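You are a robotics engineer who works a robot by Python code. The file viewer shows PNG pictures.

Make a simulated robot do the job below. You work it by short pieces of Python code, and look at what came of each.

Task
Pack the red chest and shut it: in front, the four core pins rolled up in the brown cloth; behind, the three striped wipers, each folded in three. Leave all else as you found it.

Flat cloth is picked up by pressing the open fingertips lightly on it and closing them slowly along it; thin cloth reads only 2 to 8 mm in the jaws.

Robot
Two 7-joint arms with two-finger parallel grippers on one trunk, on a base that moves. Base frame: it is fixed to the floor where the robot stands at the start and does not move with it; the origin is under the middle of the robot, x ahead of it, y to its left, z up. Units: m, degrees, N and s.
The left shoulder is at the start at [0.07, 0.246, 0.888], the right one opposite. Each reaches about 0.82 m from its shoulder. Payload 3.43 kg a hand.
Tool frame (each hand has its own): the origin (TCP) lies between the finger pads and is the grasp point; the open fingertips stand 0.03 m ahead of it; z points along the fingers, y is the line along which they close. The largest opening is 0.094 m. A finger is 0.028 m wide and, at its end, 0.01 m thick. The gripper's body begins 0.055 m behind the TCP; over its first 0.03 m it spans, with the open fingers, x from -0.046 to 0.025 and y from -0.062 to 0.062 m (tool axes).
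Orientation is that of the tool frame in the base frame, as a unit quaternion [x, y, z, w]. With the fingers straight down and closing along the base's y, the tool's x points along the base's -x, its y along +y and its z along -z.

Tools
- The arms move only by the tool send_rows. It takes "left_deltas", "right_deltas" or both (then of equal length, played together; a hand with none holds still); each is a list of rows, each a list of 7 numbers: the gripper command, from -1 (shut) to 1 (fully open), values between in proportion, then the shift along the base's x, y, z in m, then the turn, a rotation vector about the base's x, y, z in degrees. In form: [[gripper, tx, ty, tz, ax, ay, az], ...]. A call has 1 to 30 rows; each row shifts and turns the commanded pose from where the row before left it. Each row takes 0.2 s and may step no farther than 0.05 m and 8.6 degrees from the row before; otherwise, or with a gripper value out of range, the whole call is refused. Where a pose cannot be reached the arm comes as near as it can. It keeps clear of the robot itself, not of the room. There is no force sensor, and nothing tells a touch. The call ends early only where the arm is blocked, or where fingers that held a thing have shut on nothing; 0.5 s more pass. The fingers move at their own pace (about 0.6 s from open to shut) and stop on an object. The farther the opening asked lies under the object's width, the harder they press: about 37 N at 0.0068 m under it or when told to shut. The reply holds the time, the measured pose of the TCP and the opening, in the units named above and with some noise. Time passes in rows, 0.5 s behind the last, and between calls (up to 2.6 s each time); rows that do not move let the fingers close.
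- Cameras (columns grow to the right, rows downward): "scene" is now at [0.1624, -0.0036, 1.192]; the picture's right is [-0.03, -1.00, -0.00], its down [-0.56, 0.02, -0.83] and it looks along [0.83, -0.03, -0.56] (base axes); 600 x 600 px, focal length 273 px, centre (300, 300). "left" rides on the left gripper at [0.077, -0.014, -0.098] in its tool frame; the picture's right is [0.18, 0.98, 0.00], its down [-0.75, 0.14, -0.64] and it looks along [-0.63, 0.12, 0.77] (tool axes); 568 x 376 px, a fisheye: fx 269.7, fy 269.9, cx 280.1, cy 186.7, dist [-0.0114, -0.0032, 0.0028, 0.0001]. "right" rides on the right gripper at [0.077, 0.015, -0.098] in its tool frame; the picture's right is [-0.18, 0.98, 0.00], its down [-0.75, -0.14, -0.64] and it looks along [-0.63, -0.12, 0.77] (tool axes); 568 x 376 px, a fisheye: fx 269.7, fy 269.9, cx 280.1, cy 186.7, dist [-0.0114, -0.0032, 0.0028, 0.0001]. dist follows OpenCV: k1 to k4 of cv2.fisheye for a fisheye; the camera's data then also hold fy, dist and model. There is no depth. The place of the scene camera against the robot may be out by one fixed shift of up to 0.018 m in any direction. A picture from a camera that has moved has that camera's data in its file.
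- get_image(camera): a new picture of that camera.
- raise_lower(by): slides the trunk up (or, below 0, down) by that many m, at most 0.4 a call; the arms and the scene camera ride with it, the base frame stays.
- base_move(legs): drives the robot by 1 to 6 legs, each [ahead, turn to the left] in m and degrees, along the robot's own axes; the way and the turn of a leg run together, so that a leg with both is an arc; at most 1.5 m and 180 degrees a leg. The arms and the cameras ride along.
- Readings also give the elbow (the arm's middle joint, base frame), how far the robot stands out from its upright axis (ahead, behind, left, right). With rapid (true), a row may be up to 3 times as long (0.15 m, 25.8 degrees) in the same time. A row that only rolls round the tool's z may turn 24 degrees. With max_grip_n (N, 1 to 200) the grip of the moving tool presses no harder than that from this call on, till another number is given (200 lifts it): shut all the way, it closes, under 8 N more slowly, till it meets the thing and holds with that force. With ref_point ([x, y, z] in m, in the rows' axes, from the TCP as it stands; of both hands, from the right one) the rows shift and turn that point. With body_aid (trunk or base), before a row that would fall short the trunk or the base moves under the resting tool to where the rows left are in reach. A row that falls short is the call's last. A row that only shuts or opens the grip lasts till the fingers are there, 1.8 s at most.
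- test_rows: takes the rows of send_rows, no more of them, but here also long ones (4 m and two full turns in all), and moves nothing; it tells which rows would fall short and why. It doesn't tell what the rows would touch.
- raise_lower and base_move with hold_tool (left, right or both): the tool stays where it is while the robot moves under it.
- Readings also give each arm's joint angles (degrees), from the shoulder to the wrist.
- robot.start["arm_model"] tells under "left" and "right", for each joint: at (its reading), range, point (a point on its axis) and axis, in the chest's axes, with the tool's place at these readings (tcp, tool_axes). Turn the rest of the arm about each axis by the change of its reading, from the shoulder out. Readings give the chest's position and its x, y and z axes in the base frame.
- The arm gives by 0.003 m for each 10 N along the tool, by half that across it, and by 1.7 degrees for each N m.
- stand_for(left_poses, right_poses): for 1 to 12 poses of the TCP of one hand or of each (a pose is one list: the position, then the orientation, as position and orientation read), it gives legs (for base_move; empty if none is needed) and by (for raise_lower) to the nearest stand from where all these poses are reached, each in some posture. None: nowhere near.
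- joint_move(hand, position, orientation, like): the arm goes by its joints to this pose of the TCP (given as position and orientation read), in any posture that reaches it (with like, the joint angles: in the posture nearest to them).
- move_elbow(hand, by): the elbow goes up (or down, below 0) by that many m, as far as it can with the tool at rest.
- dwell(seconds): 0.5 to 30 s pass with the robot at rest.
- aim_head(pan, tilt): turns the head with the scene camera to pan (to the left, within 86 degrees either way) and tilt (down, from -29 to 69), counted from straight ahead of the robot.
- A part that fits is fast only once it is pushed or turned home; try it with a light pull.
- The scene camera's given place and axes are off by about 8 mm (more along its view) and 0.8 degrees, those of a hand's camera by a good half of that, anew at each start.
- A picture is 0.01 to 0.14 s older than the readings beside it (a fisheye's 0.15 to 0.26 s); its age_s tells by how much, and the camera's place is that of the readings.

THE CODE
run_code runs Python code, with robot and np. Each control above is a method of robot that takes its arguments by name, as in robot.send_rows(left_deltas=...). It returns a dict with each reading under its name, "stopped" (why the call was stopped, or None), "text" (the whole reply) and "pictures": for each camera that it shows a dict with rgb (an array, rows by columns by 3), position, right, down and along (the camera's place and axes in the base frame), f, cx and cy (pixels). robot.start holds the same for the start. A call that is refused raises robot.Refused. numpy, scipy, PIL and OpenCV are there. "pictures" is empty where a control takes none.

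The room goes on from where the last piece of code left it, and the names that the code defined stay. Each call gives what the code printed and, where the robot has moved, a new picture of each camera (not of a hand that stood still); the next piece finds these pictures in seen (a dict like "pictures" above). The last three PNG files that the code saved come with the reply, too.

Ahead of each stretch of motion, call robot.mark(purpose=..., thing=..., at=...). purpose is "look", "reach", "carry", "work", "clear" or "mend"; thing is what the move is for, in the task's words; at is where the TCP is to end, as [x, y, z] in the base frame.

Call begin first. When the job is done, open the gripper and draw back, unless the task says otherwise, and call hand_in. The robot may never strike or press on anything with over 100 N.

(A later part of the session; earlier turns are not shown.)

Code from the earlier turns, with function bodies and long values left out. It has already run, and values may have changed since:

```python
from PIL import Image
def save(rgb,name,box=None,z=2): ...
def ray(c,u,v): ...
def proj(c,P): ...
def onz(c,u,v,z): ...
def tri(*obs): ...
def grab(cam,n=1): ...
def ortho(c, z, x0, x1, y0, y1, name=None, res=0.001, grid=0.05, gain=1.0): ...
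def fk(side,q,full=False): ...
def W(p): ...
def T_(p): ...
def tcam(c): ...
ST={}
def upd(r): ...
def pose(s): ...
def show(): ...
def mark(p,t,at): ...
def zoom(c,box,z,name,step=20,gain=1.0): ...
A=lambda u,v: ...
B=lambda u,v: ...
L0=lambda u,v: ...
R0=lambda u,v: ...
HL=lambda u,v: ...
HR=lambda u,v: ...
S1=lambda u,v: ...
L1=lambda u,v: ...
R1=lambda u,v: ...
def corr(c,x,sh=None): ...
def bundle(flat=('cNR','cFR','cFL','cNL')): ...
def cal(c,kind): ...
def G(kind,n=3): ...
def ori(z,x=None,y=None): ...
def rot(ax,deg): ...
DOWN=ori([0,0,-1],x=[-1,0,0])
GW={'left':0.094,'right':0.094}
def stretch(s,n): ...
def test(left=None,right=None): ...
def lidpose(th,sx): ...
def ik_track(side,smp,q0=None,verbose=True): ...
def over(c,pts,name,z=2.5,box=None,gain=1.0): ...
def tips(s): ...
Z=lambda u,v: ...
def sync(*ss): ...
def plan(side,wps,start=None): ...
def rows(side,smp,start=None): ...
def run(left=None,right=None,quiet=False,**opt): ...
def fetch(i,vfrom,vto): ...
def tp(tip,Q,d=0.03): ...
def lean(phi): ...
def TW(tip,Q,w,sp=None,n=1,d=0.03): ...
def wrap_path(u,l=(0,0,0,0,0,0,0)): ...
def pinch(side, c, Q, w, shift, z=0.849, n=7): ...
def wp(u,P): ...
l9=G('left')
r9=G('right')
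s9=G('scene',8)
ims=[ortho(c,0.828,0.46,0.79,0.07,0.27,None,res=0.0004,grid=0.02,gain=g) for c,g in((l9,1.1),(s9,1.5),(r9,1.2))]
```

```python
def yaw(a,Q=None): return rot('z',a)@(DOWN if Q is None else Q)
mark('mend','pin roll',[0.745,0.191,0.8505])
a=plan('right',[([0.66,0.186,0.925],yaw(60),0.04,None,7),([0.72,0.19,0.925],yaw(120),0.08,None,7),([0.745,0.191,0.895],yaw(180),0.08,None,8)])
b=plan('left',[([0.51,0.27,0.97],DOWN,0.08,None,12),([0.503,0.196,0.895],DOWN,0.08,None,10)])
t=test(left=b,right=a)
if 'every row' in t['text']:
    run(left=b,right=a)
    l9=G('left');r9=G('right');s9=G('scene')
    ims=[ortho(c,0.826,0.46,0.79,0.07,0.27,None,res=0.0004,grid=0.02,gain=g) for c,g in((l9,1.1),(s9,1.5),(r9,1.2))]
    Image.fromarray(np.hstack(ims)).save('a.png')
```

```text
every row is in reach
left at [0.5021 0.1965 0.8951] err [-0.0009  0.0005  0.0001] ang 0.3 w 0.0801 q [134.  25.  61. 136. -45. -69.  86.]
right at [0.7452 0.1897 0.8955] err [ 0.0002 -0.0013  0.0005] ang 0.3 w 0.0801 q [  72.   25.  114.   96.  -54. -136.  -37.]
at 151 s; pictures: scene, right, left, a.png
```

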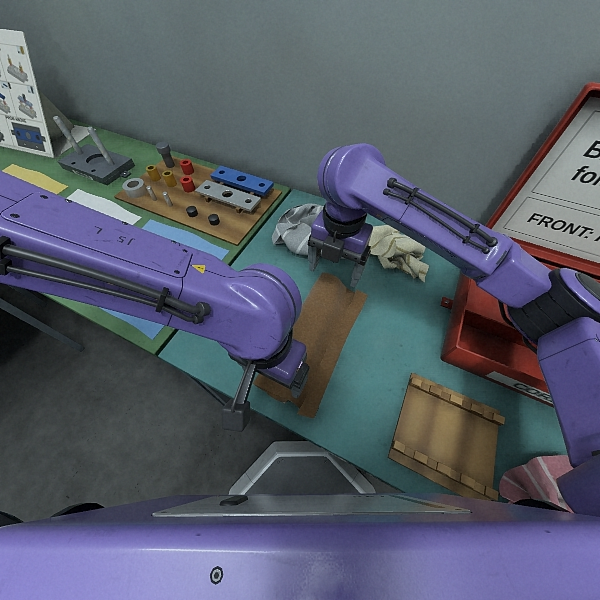

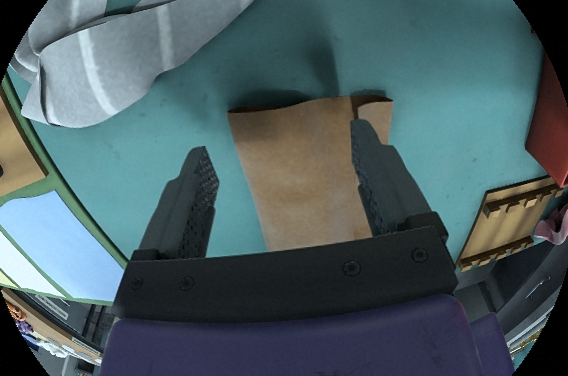

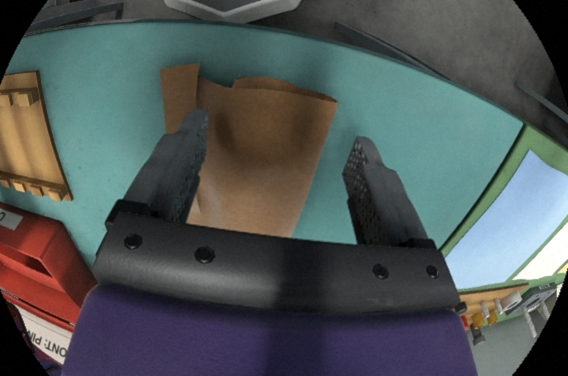

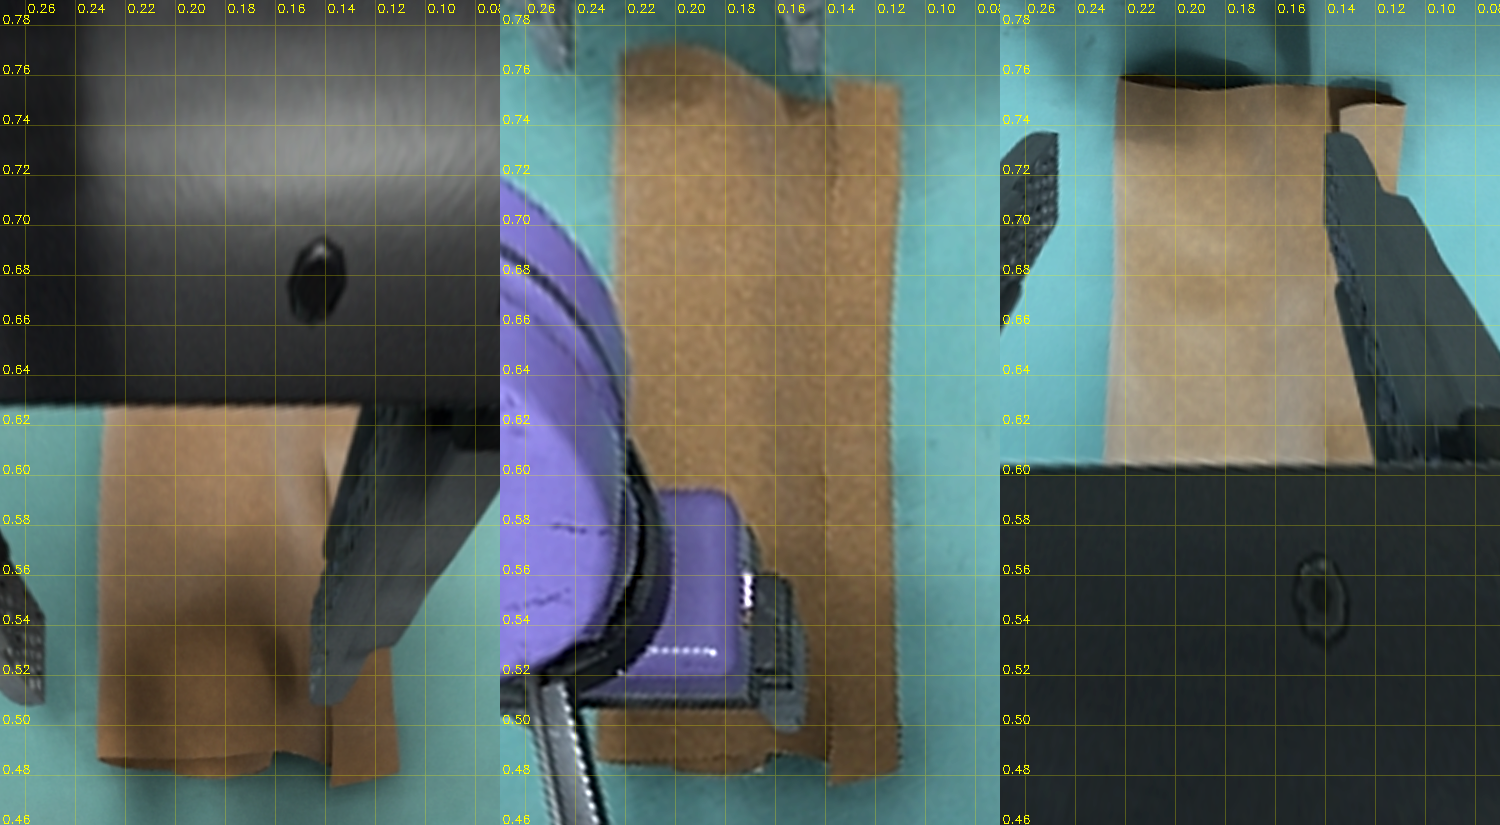

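```python
b=plan('left',[([0.502,0.195,0.865],None,0.086,0.015),([0.502,0.195,0.8505],None,None,0.006),([0.505,0.195,0.8505],None,0.02,None,9),([0.506,0.195,0.8505],None,0,None,2),(None,None,0,None,1)])
a=plan('right',[([0.738,0.192,0.865],None,0.084,0.015),([0.738,0.192,0.8505],None,None,0.006),([0.735,0.193,0.8505],None,0.02,None,9),([0.734,0.193,0.8505],None,0,None,2),(None,None,0,None,1)])
run(left=b,right=a,max_grip_n=200)
l9=G('left');r9=G('right');s9=G('scene')
zoom(l9,(120,20,440,260),3.5,'a.png',gain=1.2);zoom(r9,(120,20,440,260),3.5,'b.png',gain=1.2);zoom(s9,(230,240,400,440),5,'c.png',gain=1.5)
```

```text
left at [0.5043 0.1959 0.8546] err [-0.0017  0.0009  0.0041] ang 0.4 w 0.0075 q [130.  21.  57. 136. -55. -63.  88.]
right at [0.7336 0.1922 0.8518] err [-0.0004 -0.0008  0.0013] ang 0.1 w 0.0068 q [  66.   25.  114.   97.  -62. -132.  -40.]
at 161 s; pictures: scene, right, left, a.png, b.png, c.png
```

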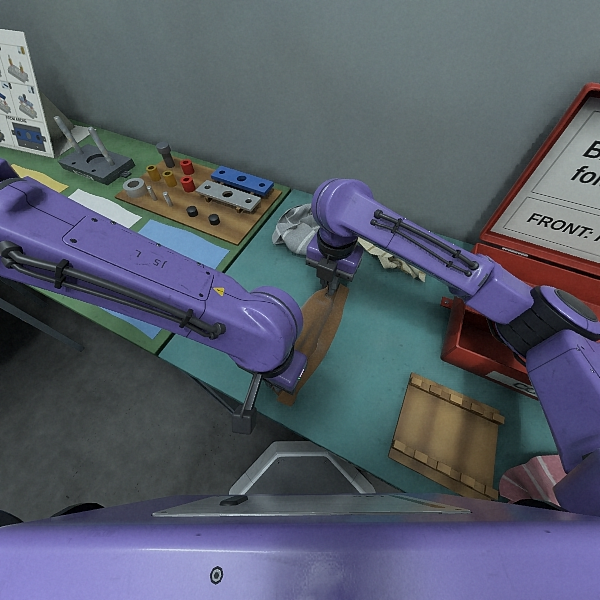

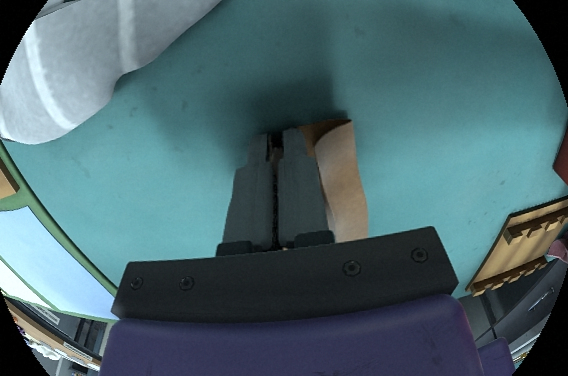

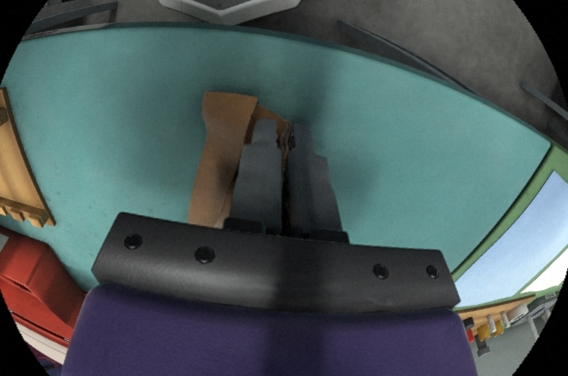

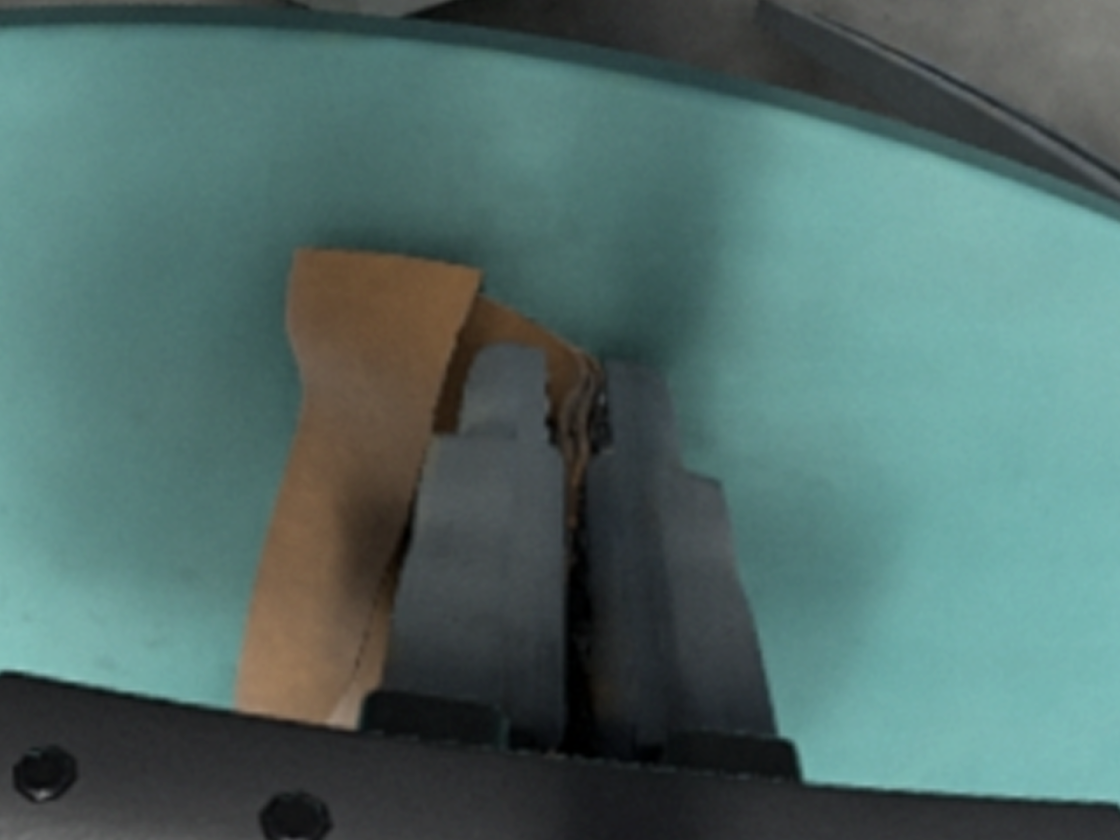

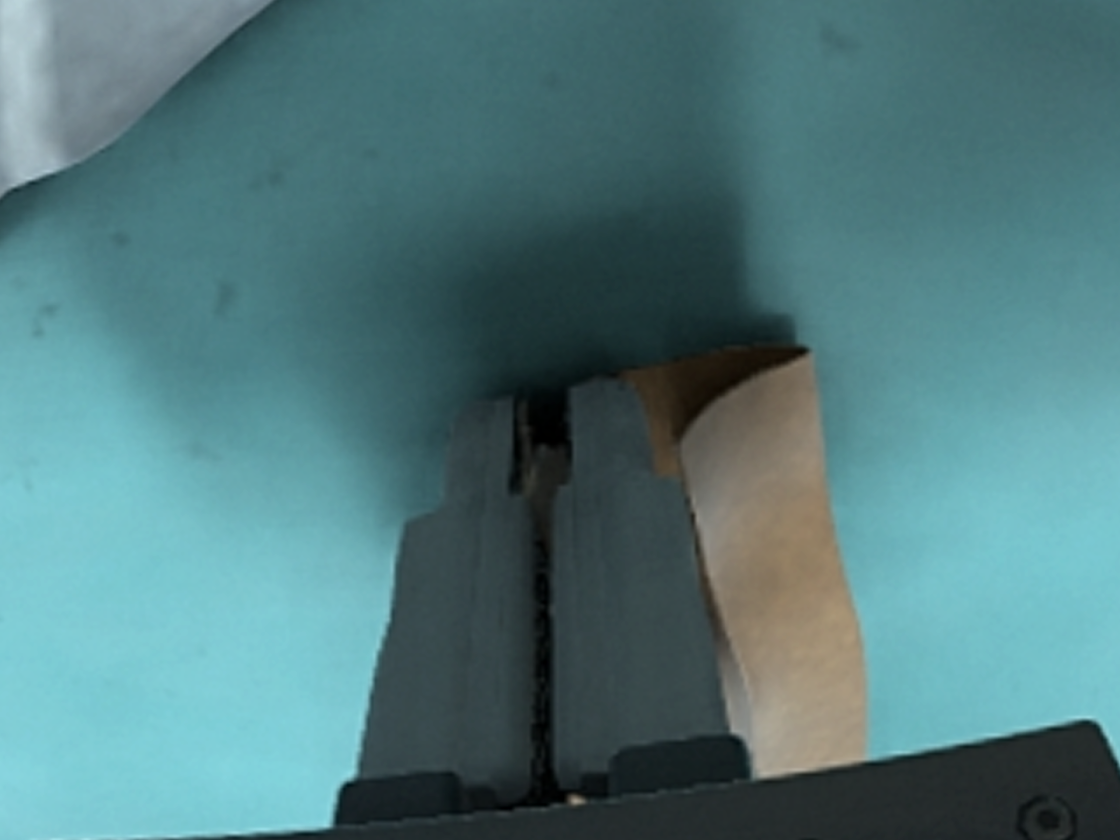

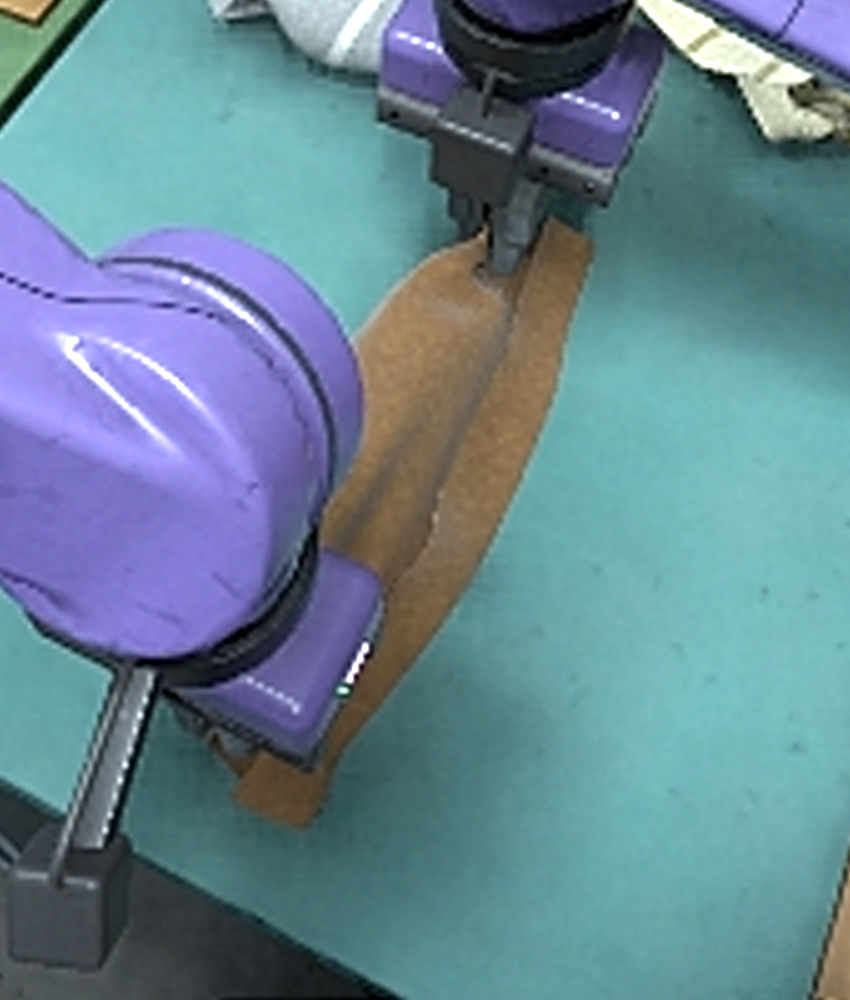

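```python
mark('carry','pin roll',[0.73,-0.365,0.86])
run(left=plan('left',[([0.508,0.195,0.865],None,0,None,3),([0.510,0.195,0.895],None,0,None,4)]),right=plan('right',[([0.732,0.193,0.865],None,0,None,3),([0.730,0.193,0.895],None,0,None,4)]))
l9=G('left');r9=G('right');s9=G('scene')
zoom(l9,(120,20,440,260),3.5,'a.png',gain=1.2);zoom(r9,(120,20,440,260),3.5,'b.png',gain=1.2);zoom(s9,(230,240,400,440),5,'c.png',gain=1.5)
```

```text
left at [0.509  0.196  0.8949] err [-0.001   0.001  -0.0001] ang 0.2 w 0.0066 q [134.  24.  61. 135. -45. -69.  85.]
right at [0.7301 0.1926 0.8946] err [ 0.0001 -0.0004 -0.0004] ang 0.2 w 0.0066 q [  73.   25.  112.   98.  -54. -135.  -35.]
at 163 s; pictures: scene, right, left, a.png, b.png, c.png
```

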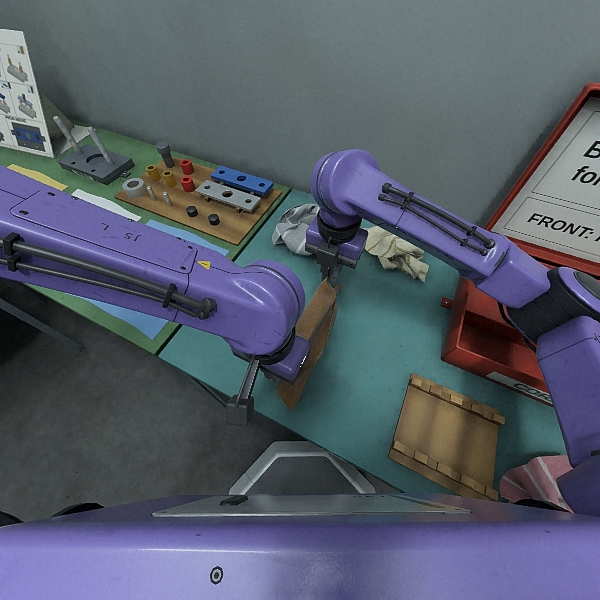

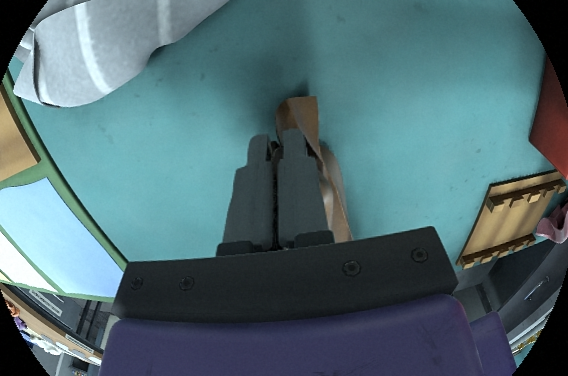

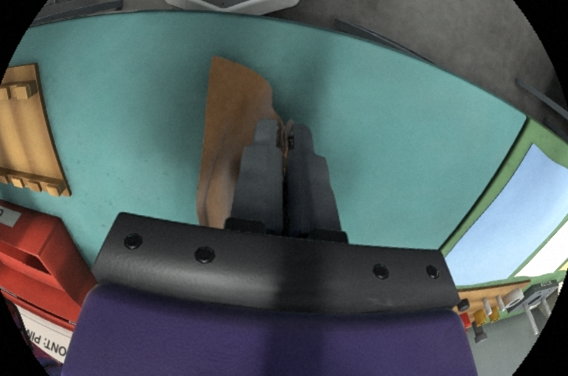

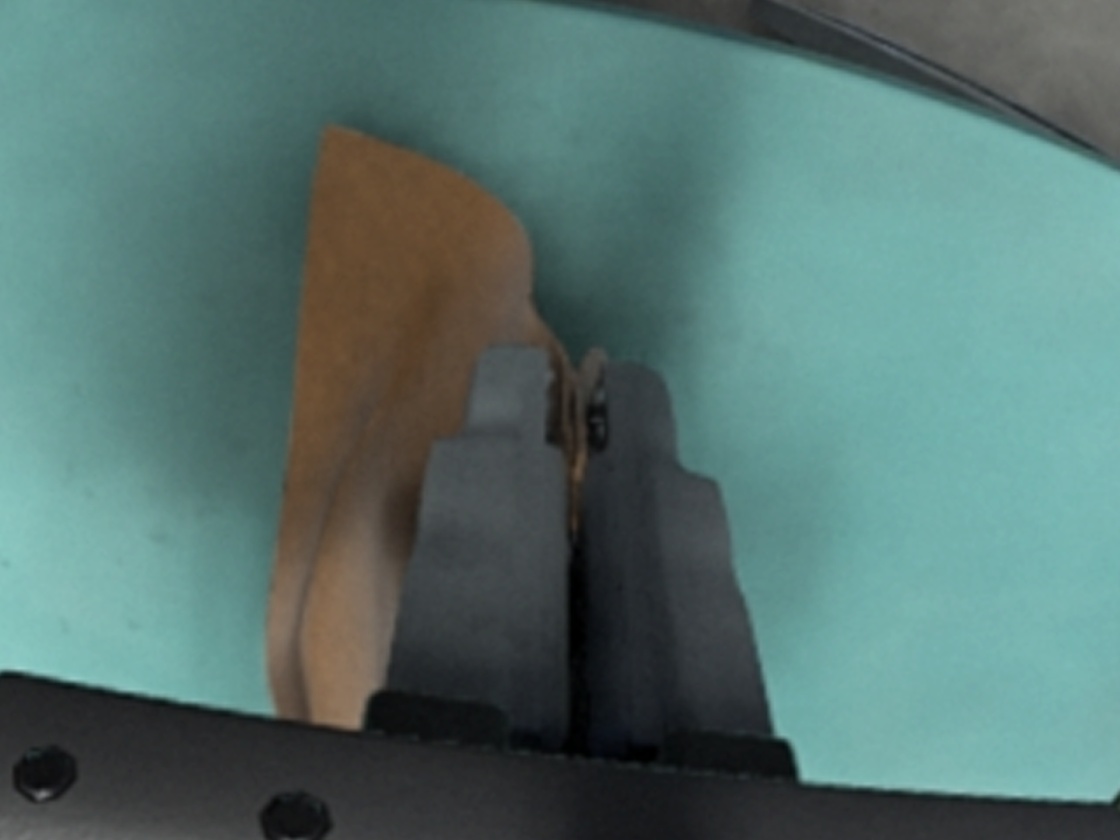

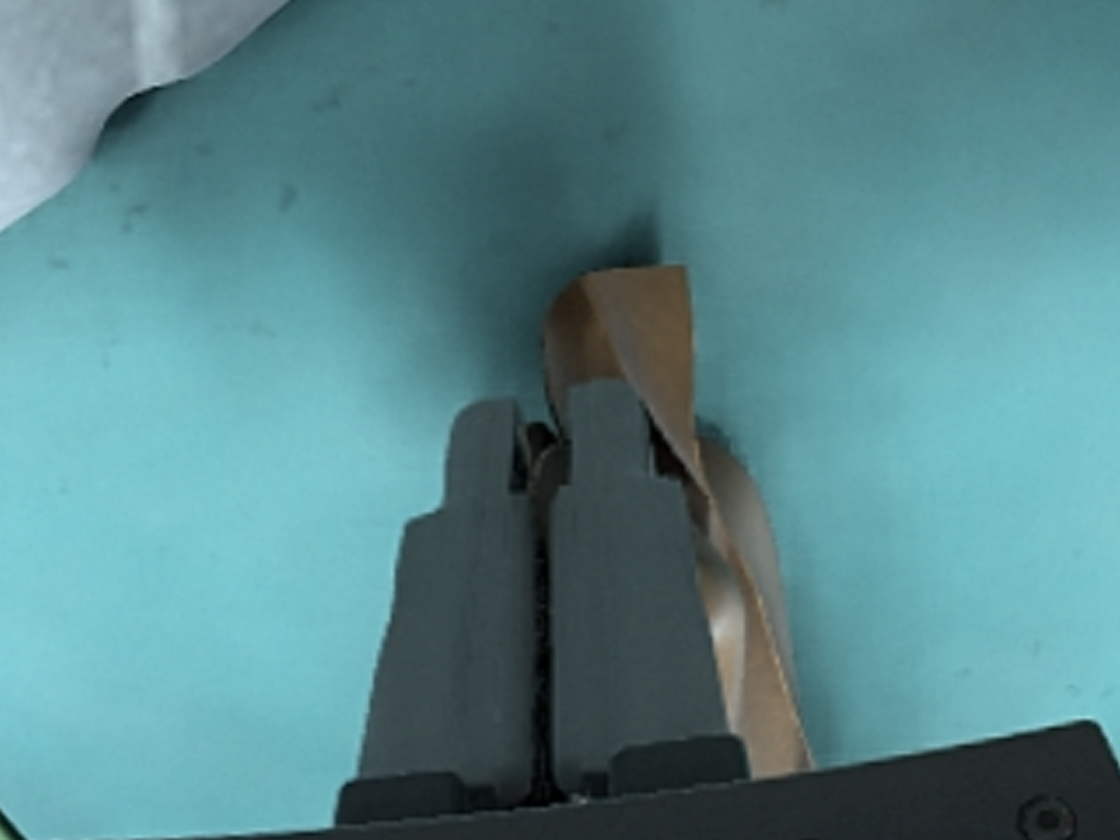

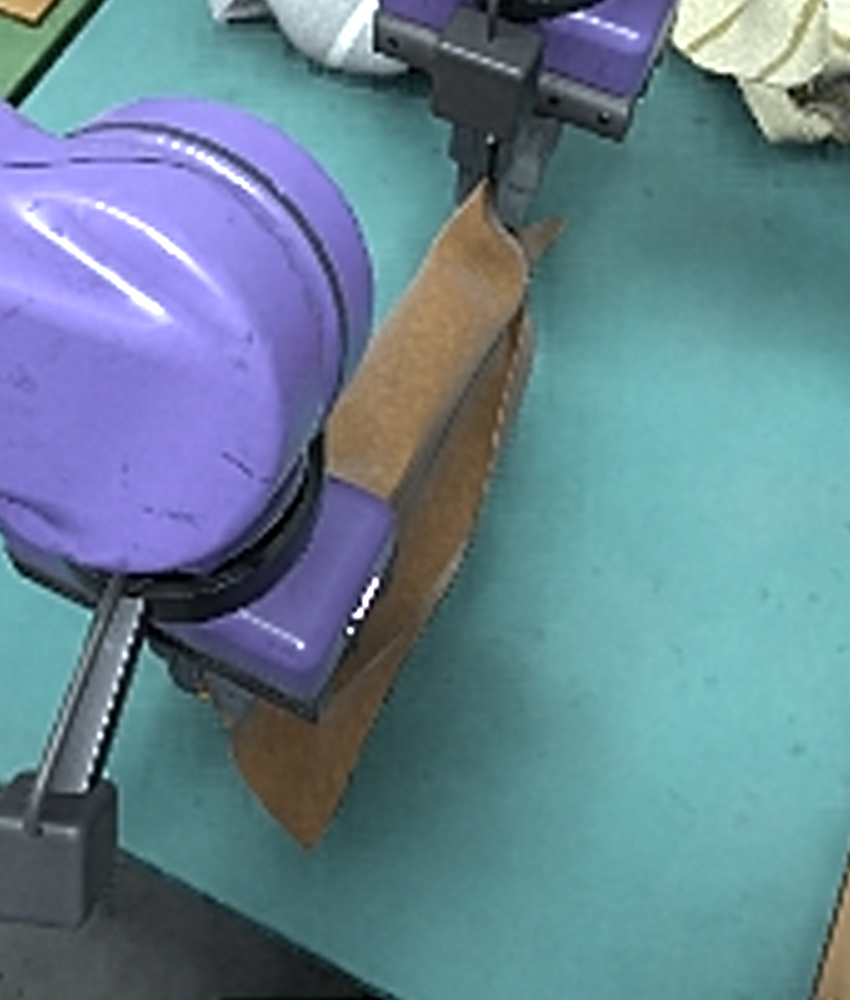

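```python
def duo(wps,h=0.11,QL=DOWN,QR=None):
    QR=yaw(180) if QR is None else QR
    L=[];Rr=[]
    for c,psi,n,*rest in wps:
        hh=rest[0] if rest else h;d=rot('z',psi)@np.array([hh,0,0]);c=np.array(c,float)
        L.append((c-d,yaw(psi,QL),None,1,n));Rr.append((c+d,yaw(psi,QR),None,1,n))
    return plan('left',L),plan('right',Rr)
b,a=duo([([0.622,0.192,0.94],-4,3),([0.628,0.19,0.98],-13,2),([0.634,0.185,1.01],-24,2),([0.64,0.18,1.03],-35,3)])
t=test(left=b,right=a)
if 'every row' in t['text']:
    run(left=b,right=a)
    s9=G('scene');zoom(s9,(200,180,440,420),4,'a.png',gain=1.5)
```

```text
every row is in reach
left at [0.55   0.2438 1.0298] err [ 0.0001  0.0007 -0.0002] ang 0.5 w 0.0066 q [ 135.   35.   74.  120.  -21. -100.   46.]
right at [0.73   0.1167 1.0296] err [-0.0001 -0.0002 -0.0004] ang 0.3 w 0.0066 q [ 101.   40.  102.  105.  -26. -135.    0.]
at 167 s; pictures: scene, right, left, a.png
```

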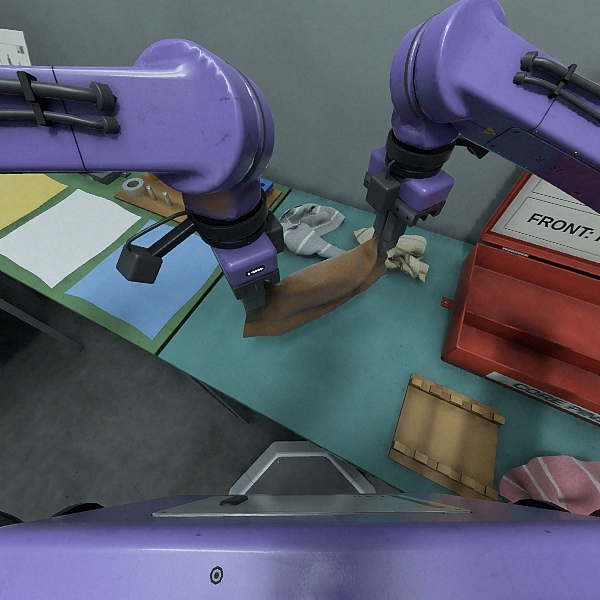

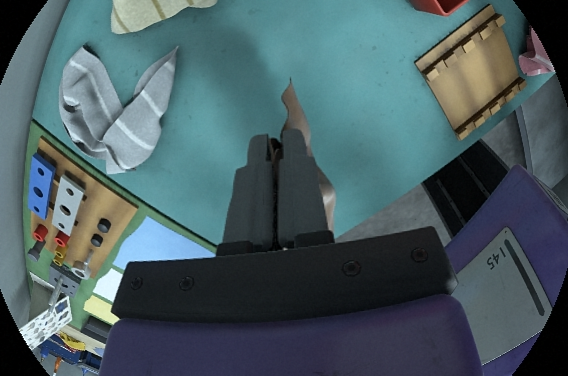

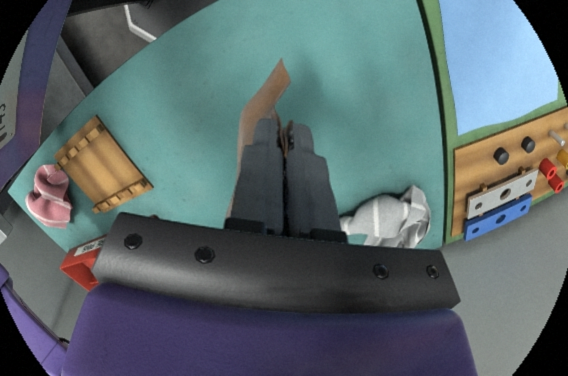

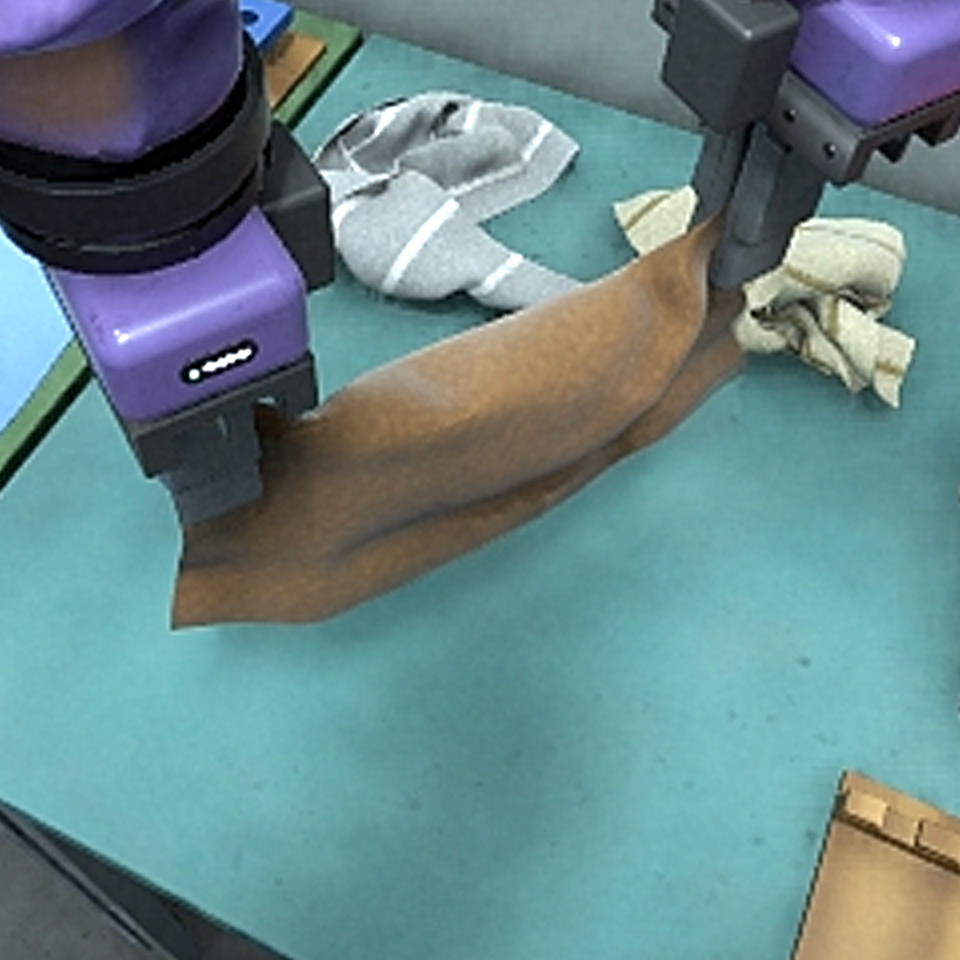

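```python
print(T_(ST['right_elbow']))
upd(robot.base_move(legs=[[0.0,-45]]));sync();show()
pl,Ql=pose('left');pr,Qr=pose('right');c0=(pl+pr)/2;psi0=np.degrees(np.arctan2(*(pr-pl)[1::-1]));print(c0,psi0,np.linalg.norm(pr-pl))
b,a=duo([([0.74,-0.21,1.03],-87,4),([0.80,-0.244,1.02],-90,3),([0.812,-0.244,0.99],-90,2)])
t=test(left=b,right=a)
if 'every row' in t['text']:
    run(left=b,right=a)
    l9=G('left');r9=G('right');s9=G('scene');zoom(s9,(180,150,460,400),4,'a.png',gain=1.5)
```

```text
[ 0.7272 -0.2037  1.12  ]
left [ 0.6237 -0.019   1.0298] z [ 0.  0. -1.] y [0.99 0.16 0.  ] w 0.0065 q [135.6, 35.4, 74.1, 120.6, -21.8, -100.2, 46.2]
right [ 0.6608 -0.2365  1.029 ] z [ 0.  0. -1.] y [-0.99 -0.17 -0.  ] w 0.0065 q [101.0, 40.1, 102.2, 105.2, -26.4, -134.4, 0.0]
t 169.3 stopped None base [0.262, 0.0565, -11.2] chest [0.271  0.0235 1.0675]
[ 0.6423 -0.1278  1.0294] -80.33406855813854 0.22058977764166682
every row is in reach
left at [ 0.8119 -0.1348  0.989 ] err [-0.0001 -0.0008 -0.001 ] ang 0.2 w 0.0065 q [ 114.   10.   72.   67.  -29. -107.   15.]
right at [ 0.8121 -0.3537  0.9893] err [ 0.0001  0.0003 -0.0007] ang 0.2 w 0.0065 q [  92.   24.  108.   58.  -48. -136.  -24.]
at 173 s; pictures: scene, right, left, a.png
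```

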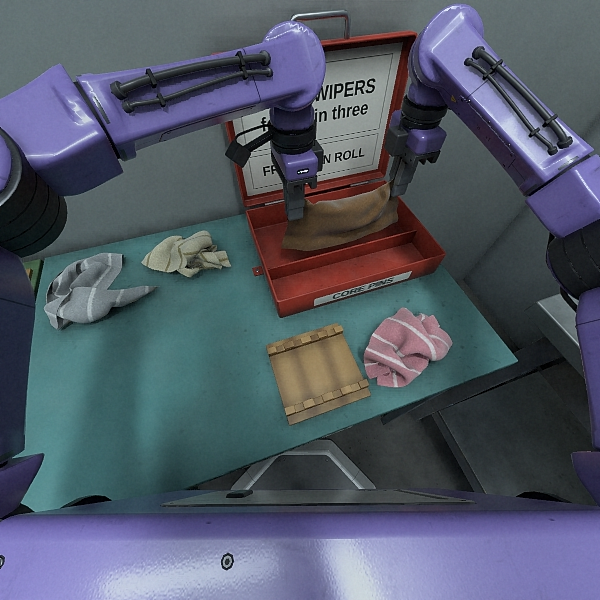

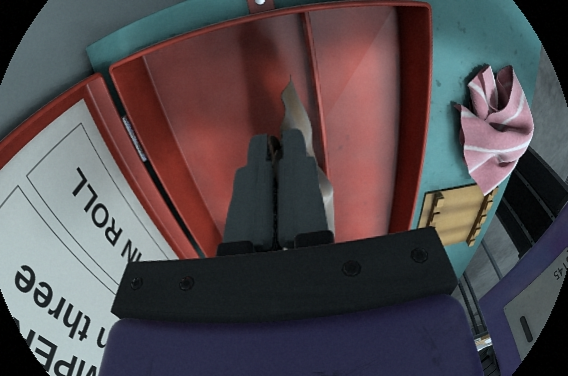

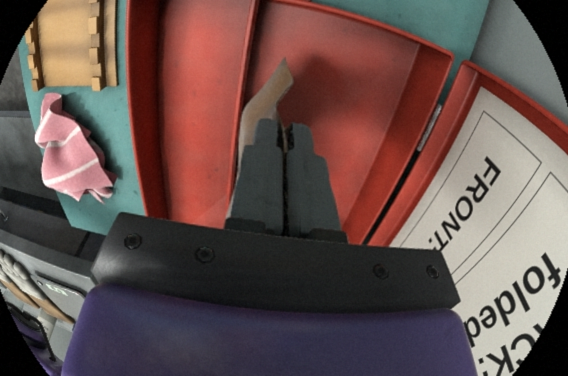

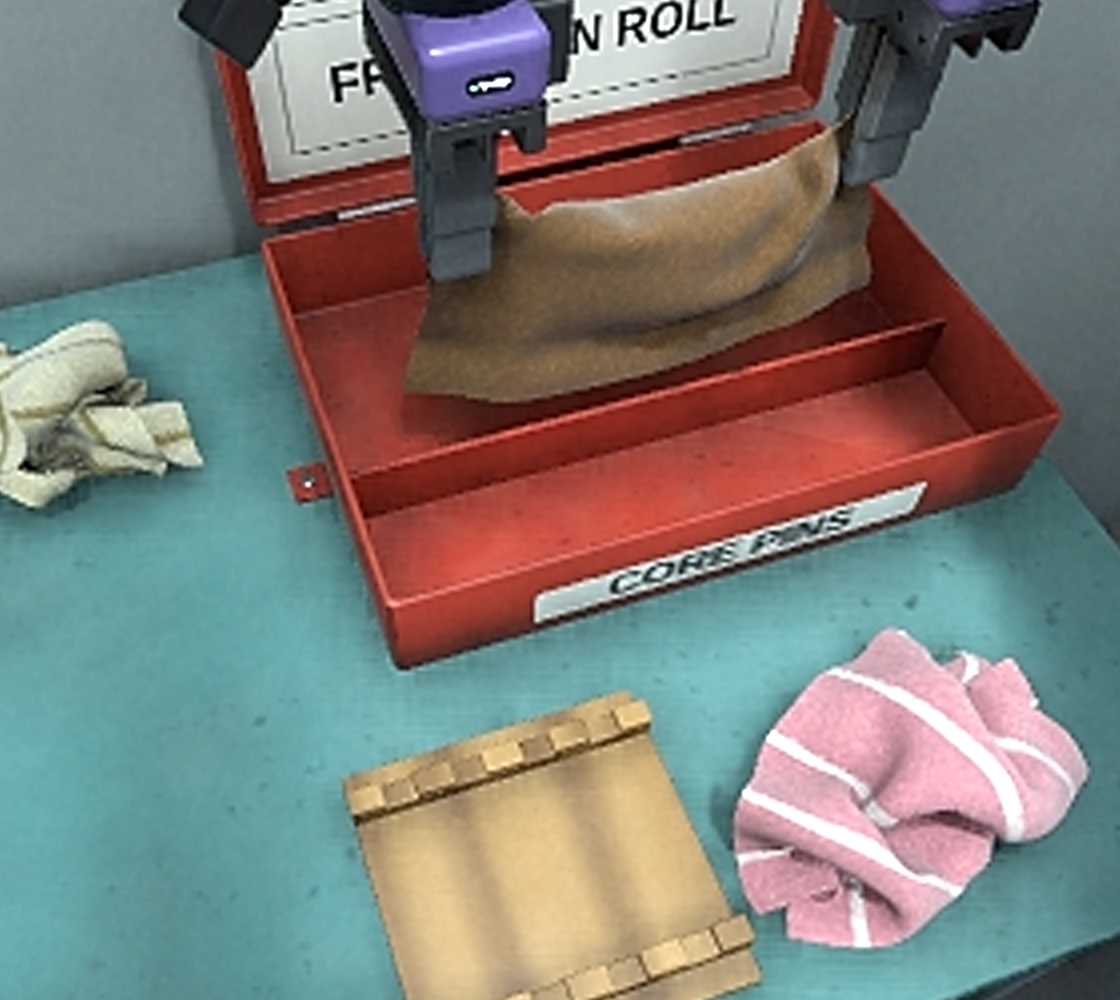

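```python
print(tri((s9,180+407/4,150+393/4),(l9,285,57)),tri((s9,180+870/4,150+285/4),(r9,290,75)))
def onu(c,u,v,U):
    o,d=ray(c,u,v);return o+d*(U-o[0])/d[0]
for U in(0.79,0.80,0.81):print(U,[onu(s9,180+u/4,150+v/4,U) for u,v in[(660,372),(660,325),(660,192)]])
print('divider',tri((s9,180+352/4,150+477/4),(l9,251,0)),onu(s9,180+352/4,150+477/4,0.778),onu(s9,180+943/4,150+322/4,0.778))
```

```text
(array([ 0.809 , -0.1058,  0.8796]), [0.0013, 0.0013]) (array([ 0.7992, -0.3762,  0.8859]), [0.0015, 0.0015])
0.79 [array([ 0.79  , -0.2471,  0.8675]), array([ 0.79  , -0.2415,  0.9042]), array([ 0.79  , -0.2285,  0.9897])]
0.8 [array([ 0.8   , -0.2533,  0.8556]), array([ 0.8   , -0.2476,  0.8933]), array([ 0.8   , -0.2342,  0.9811])]
0.81 [array([ 0.81  , -0.2596,  0.8438]), array([ 0.81  , -0.2537,  0.8824]), array([ 0.81  , -0.24  ,  0.9724])]
divider (array([ 0.775 , -0.0652,  0.8655]), [0.0008, 0.0008]) [ 0.778  -0.0665  0.8617] [ 0.778  -0.4217  0.862 ]
at 173 s; pictures: none, as the robot has not moved
```

```python
V0=-0.244
b,a=duo([([0.805,V0,0.965],-90,2),([0.778,V0,0.958],-90,3),([0.755,V0,0.954],-90,3),([0.747,V0,0.935],-90,3),([0.720,V0,0.906],-90,6)])
mark('carry','pin roll',a[-1][0]);run(left=b,right=a)
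l9=G('left');r9=G('right');s9=G('scene');zoom(s9,(240,180,460,340),5,'a.png',gain=1.6)
zoom(l9,(140,0,440,260),3.5,'b.png',gain=1.3);zoom(r9,(140,0,440,260),3.5,'c.png',gain=1.3)
```

```text
left at [ 0.7198 -0.1344  0.9056] err [-0.0002 -0.0004 -0.0004] ang 0.2 w 0.0065 q [112.  14.  71.  91. -42. -92.  26.]
right at [ 0.7201 -0.3542  0.9062] err [ 0.0001 -0.0002  0.0002] ang 0.2 w 0.0065 q [  81.   45.  107.   92.  -52. -125.  -19.]
at 177 s; pictures: scene, right, left, a.png, b.png, c.png
```

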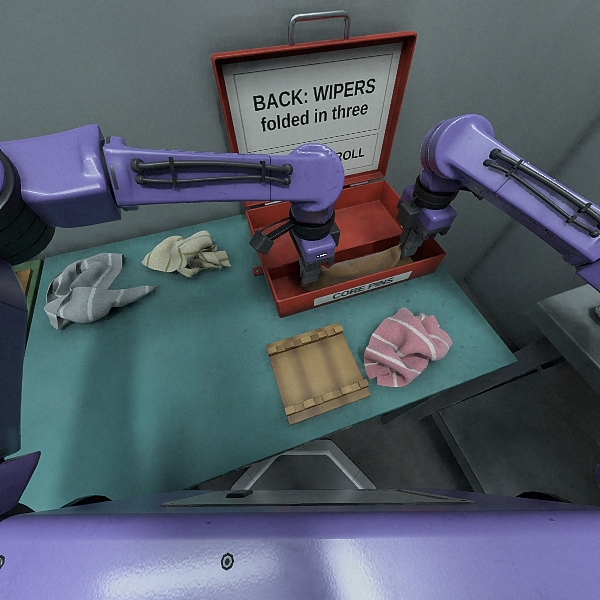

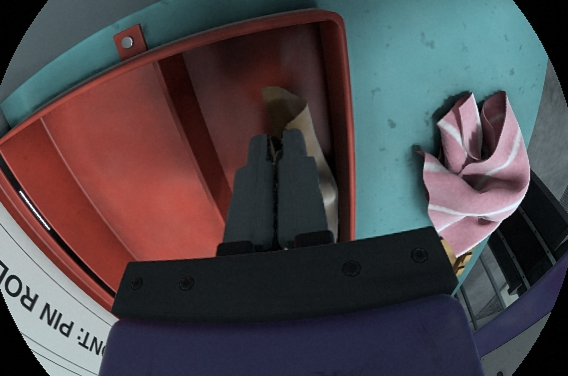

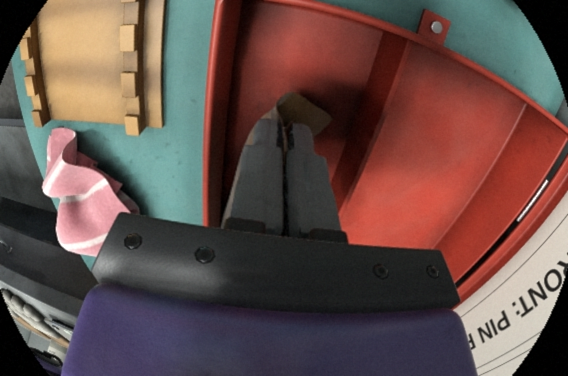

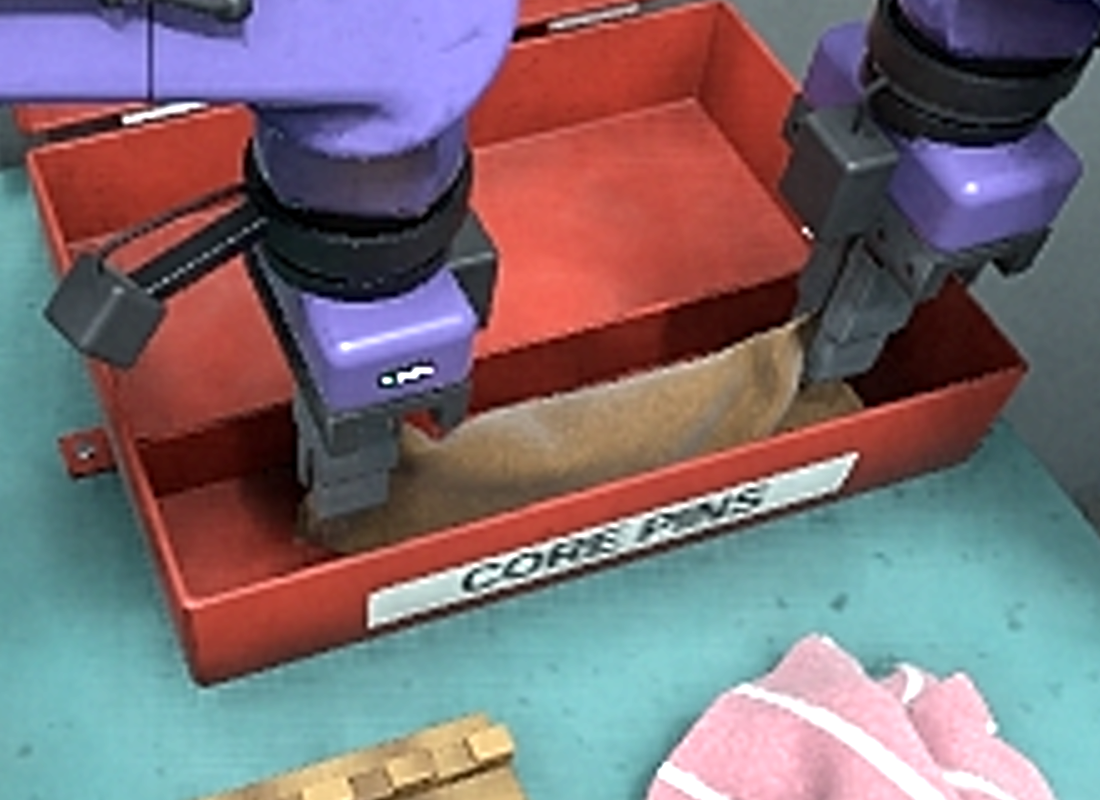

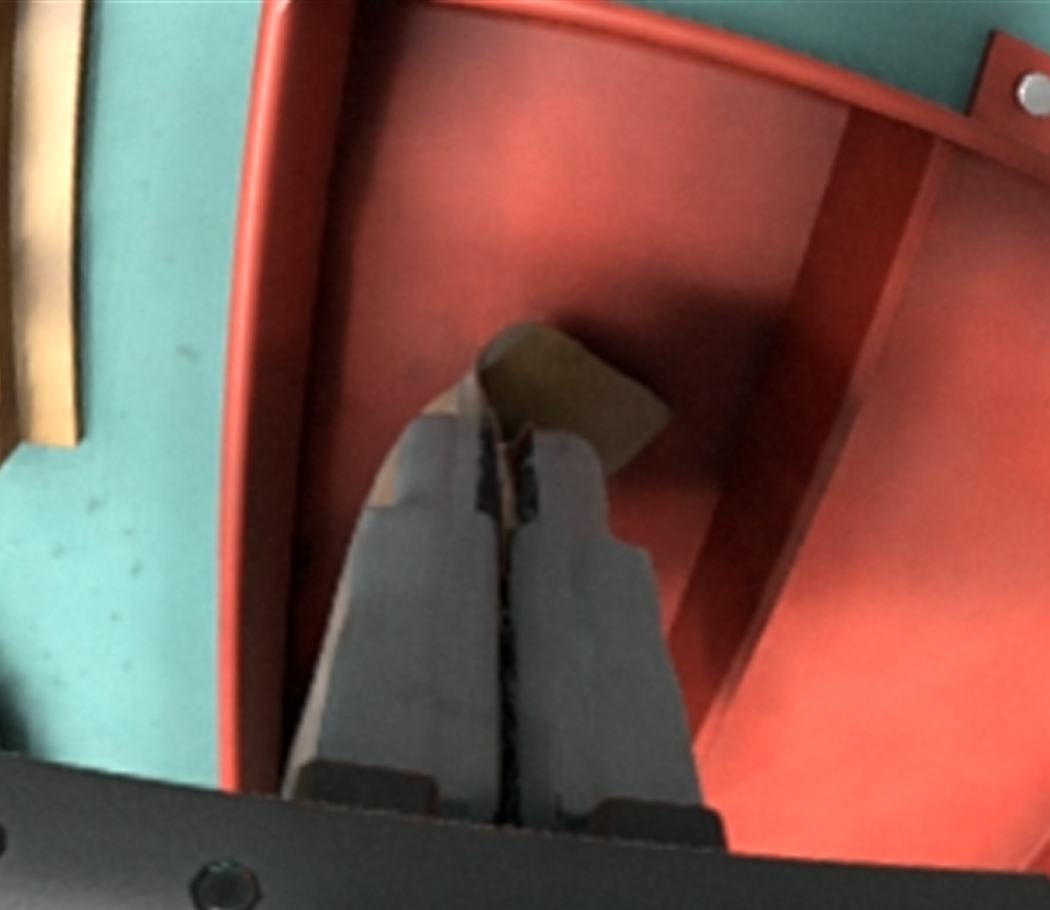

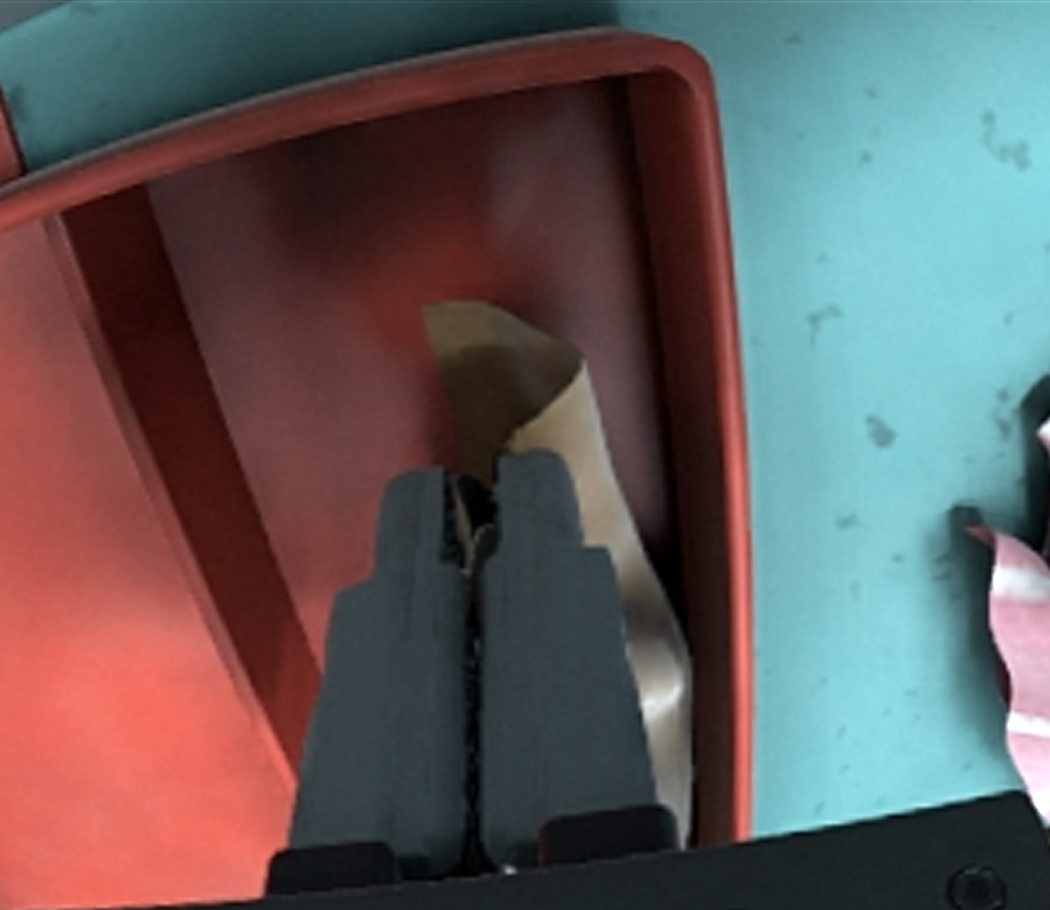

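```python
b,a=duo([([0.720,V0,0.892],-90,3,0.111),([0.727,V0,0.879],-90,3,0.114),([0.736,V0,0.868],-90,3,0.116)])
mark('carry','pin roll',a[-1][0]);run(left=b,right=a)
mark('clear','pin roll',[0.73,-0.37,1.0])
b=plan('left',[(None,None,0.028,None,3),([0.736,V0+0.122,0.885],None,0.03,None,2),([0.735,V0+0.135,0.93],None,0.03,None,2),([0.72,V0+0.15,0.99],None,0.03,None,2)])
a=plan('right',[(None,None,0.028,None,3),([0.736,V0-0.122,0.885],None,0.03,None,2),([0.735,V0-0.13,0.93],None,0.03,None,2),([0.72,V0-0.13,0.99],None,0.03,None,2)])
run(left=b,right=a)
l9=G('left');r9=G('right');s9=G('scene');zoom(s9,(240,180,460,340),5,'a.png',gain=1.6)
zoom(l9,(140,0,440,260),3.5,'b.png',gain=1.3);zoom(r9,(140,0,440,260),3.5,'c.png',gain=1.3)
```

```text
left at [ 0.7359 -0.1279  0.8692] err [-0.0001  0.0001  0.0012] ang 0.1 w 0.0065 q [107.  15.  69.  90. -47. -88.  23.]
right at [ 0.7352 -0.3599  0.869 ] err [-0.0008  0.0001  0.001 ] ang 0.2 w 0.0065 q [  75.   43.  109.   88.  -60. -121.  -24.]
left at [ 0.7201 -0.0945  0.9907] err [ 0.0001 -0.0005  0.0007] ang 0.1 w 0.0306 q [ 121.   22.   74.   96.  -31. -101.   28.]
right at [ 0.7195 -0.3744  0.9907] err [-0.0005 -0.0004  0.0007] ang 0.3 w 0.0311 q [  92.   45.  105.   87.  -38. -136.  -15.]
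at 183 s; pictures: scene, right, left, a.png, b.png, c.png
```

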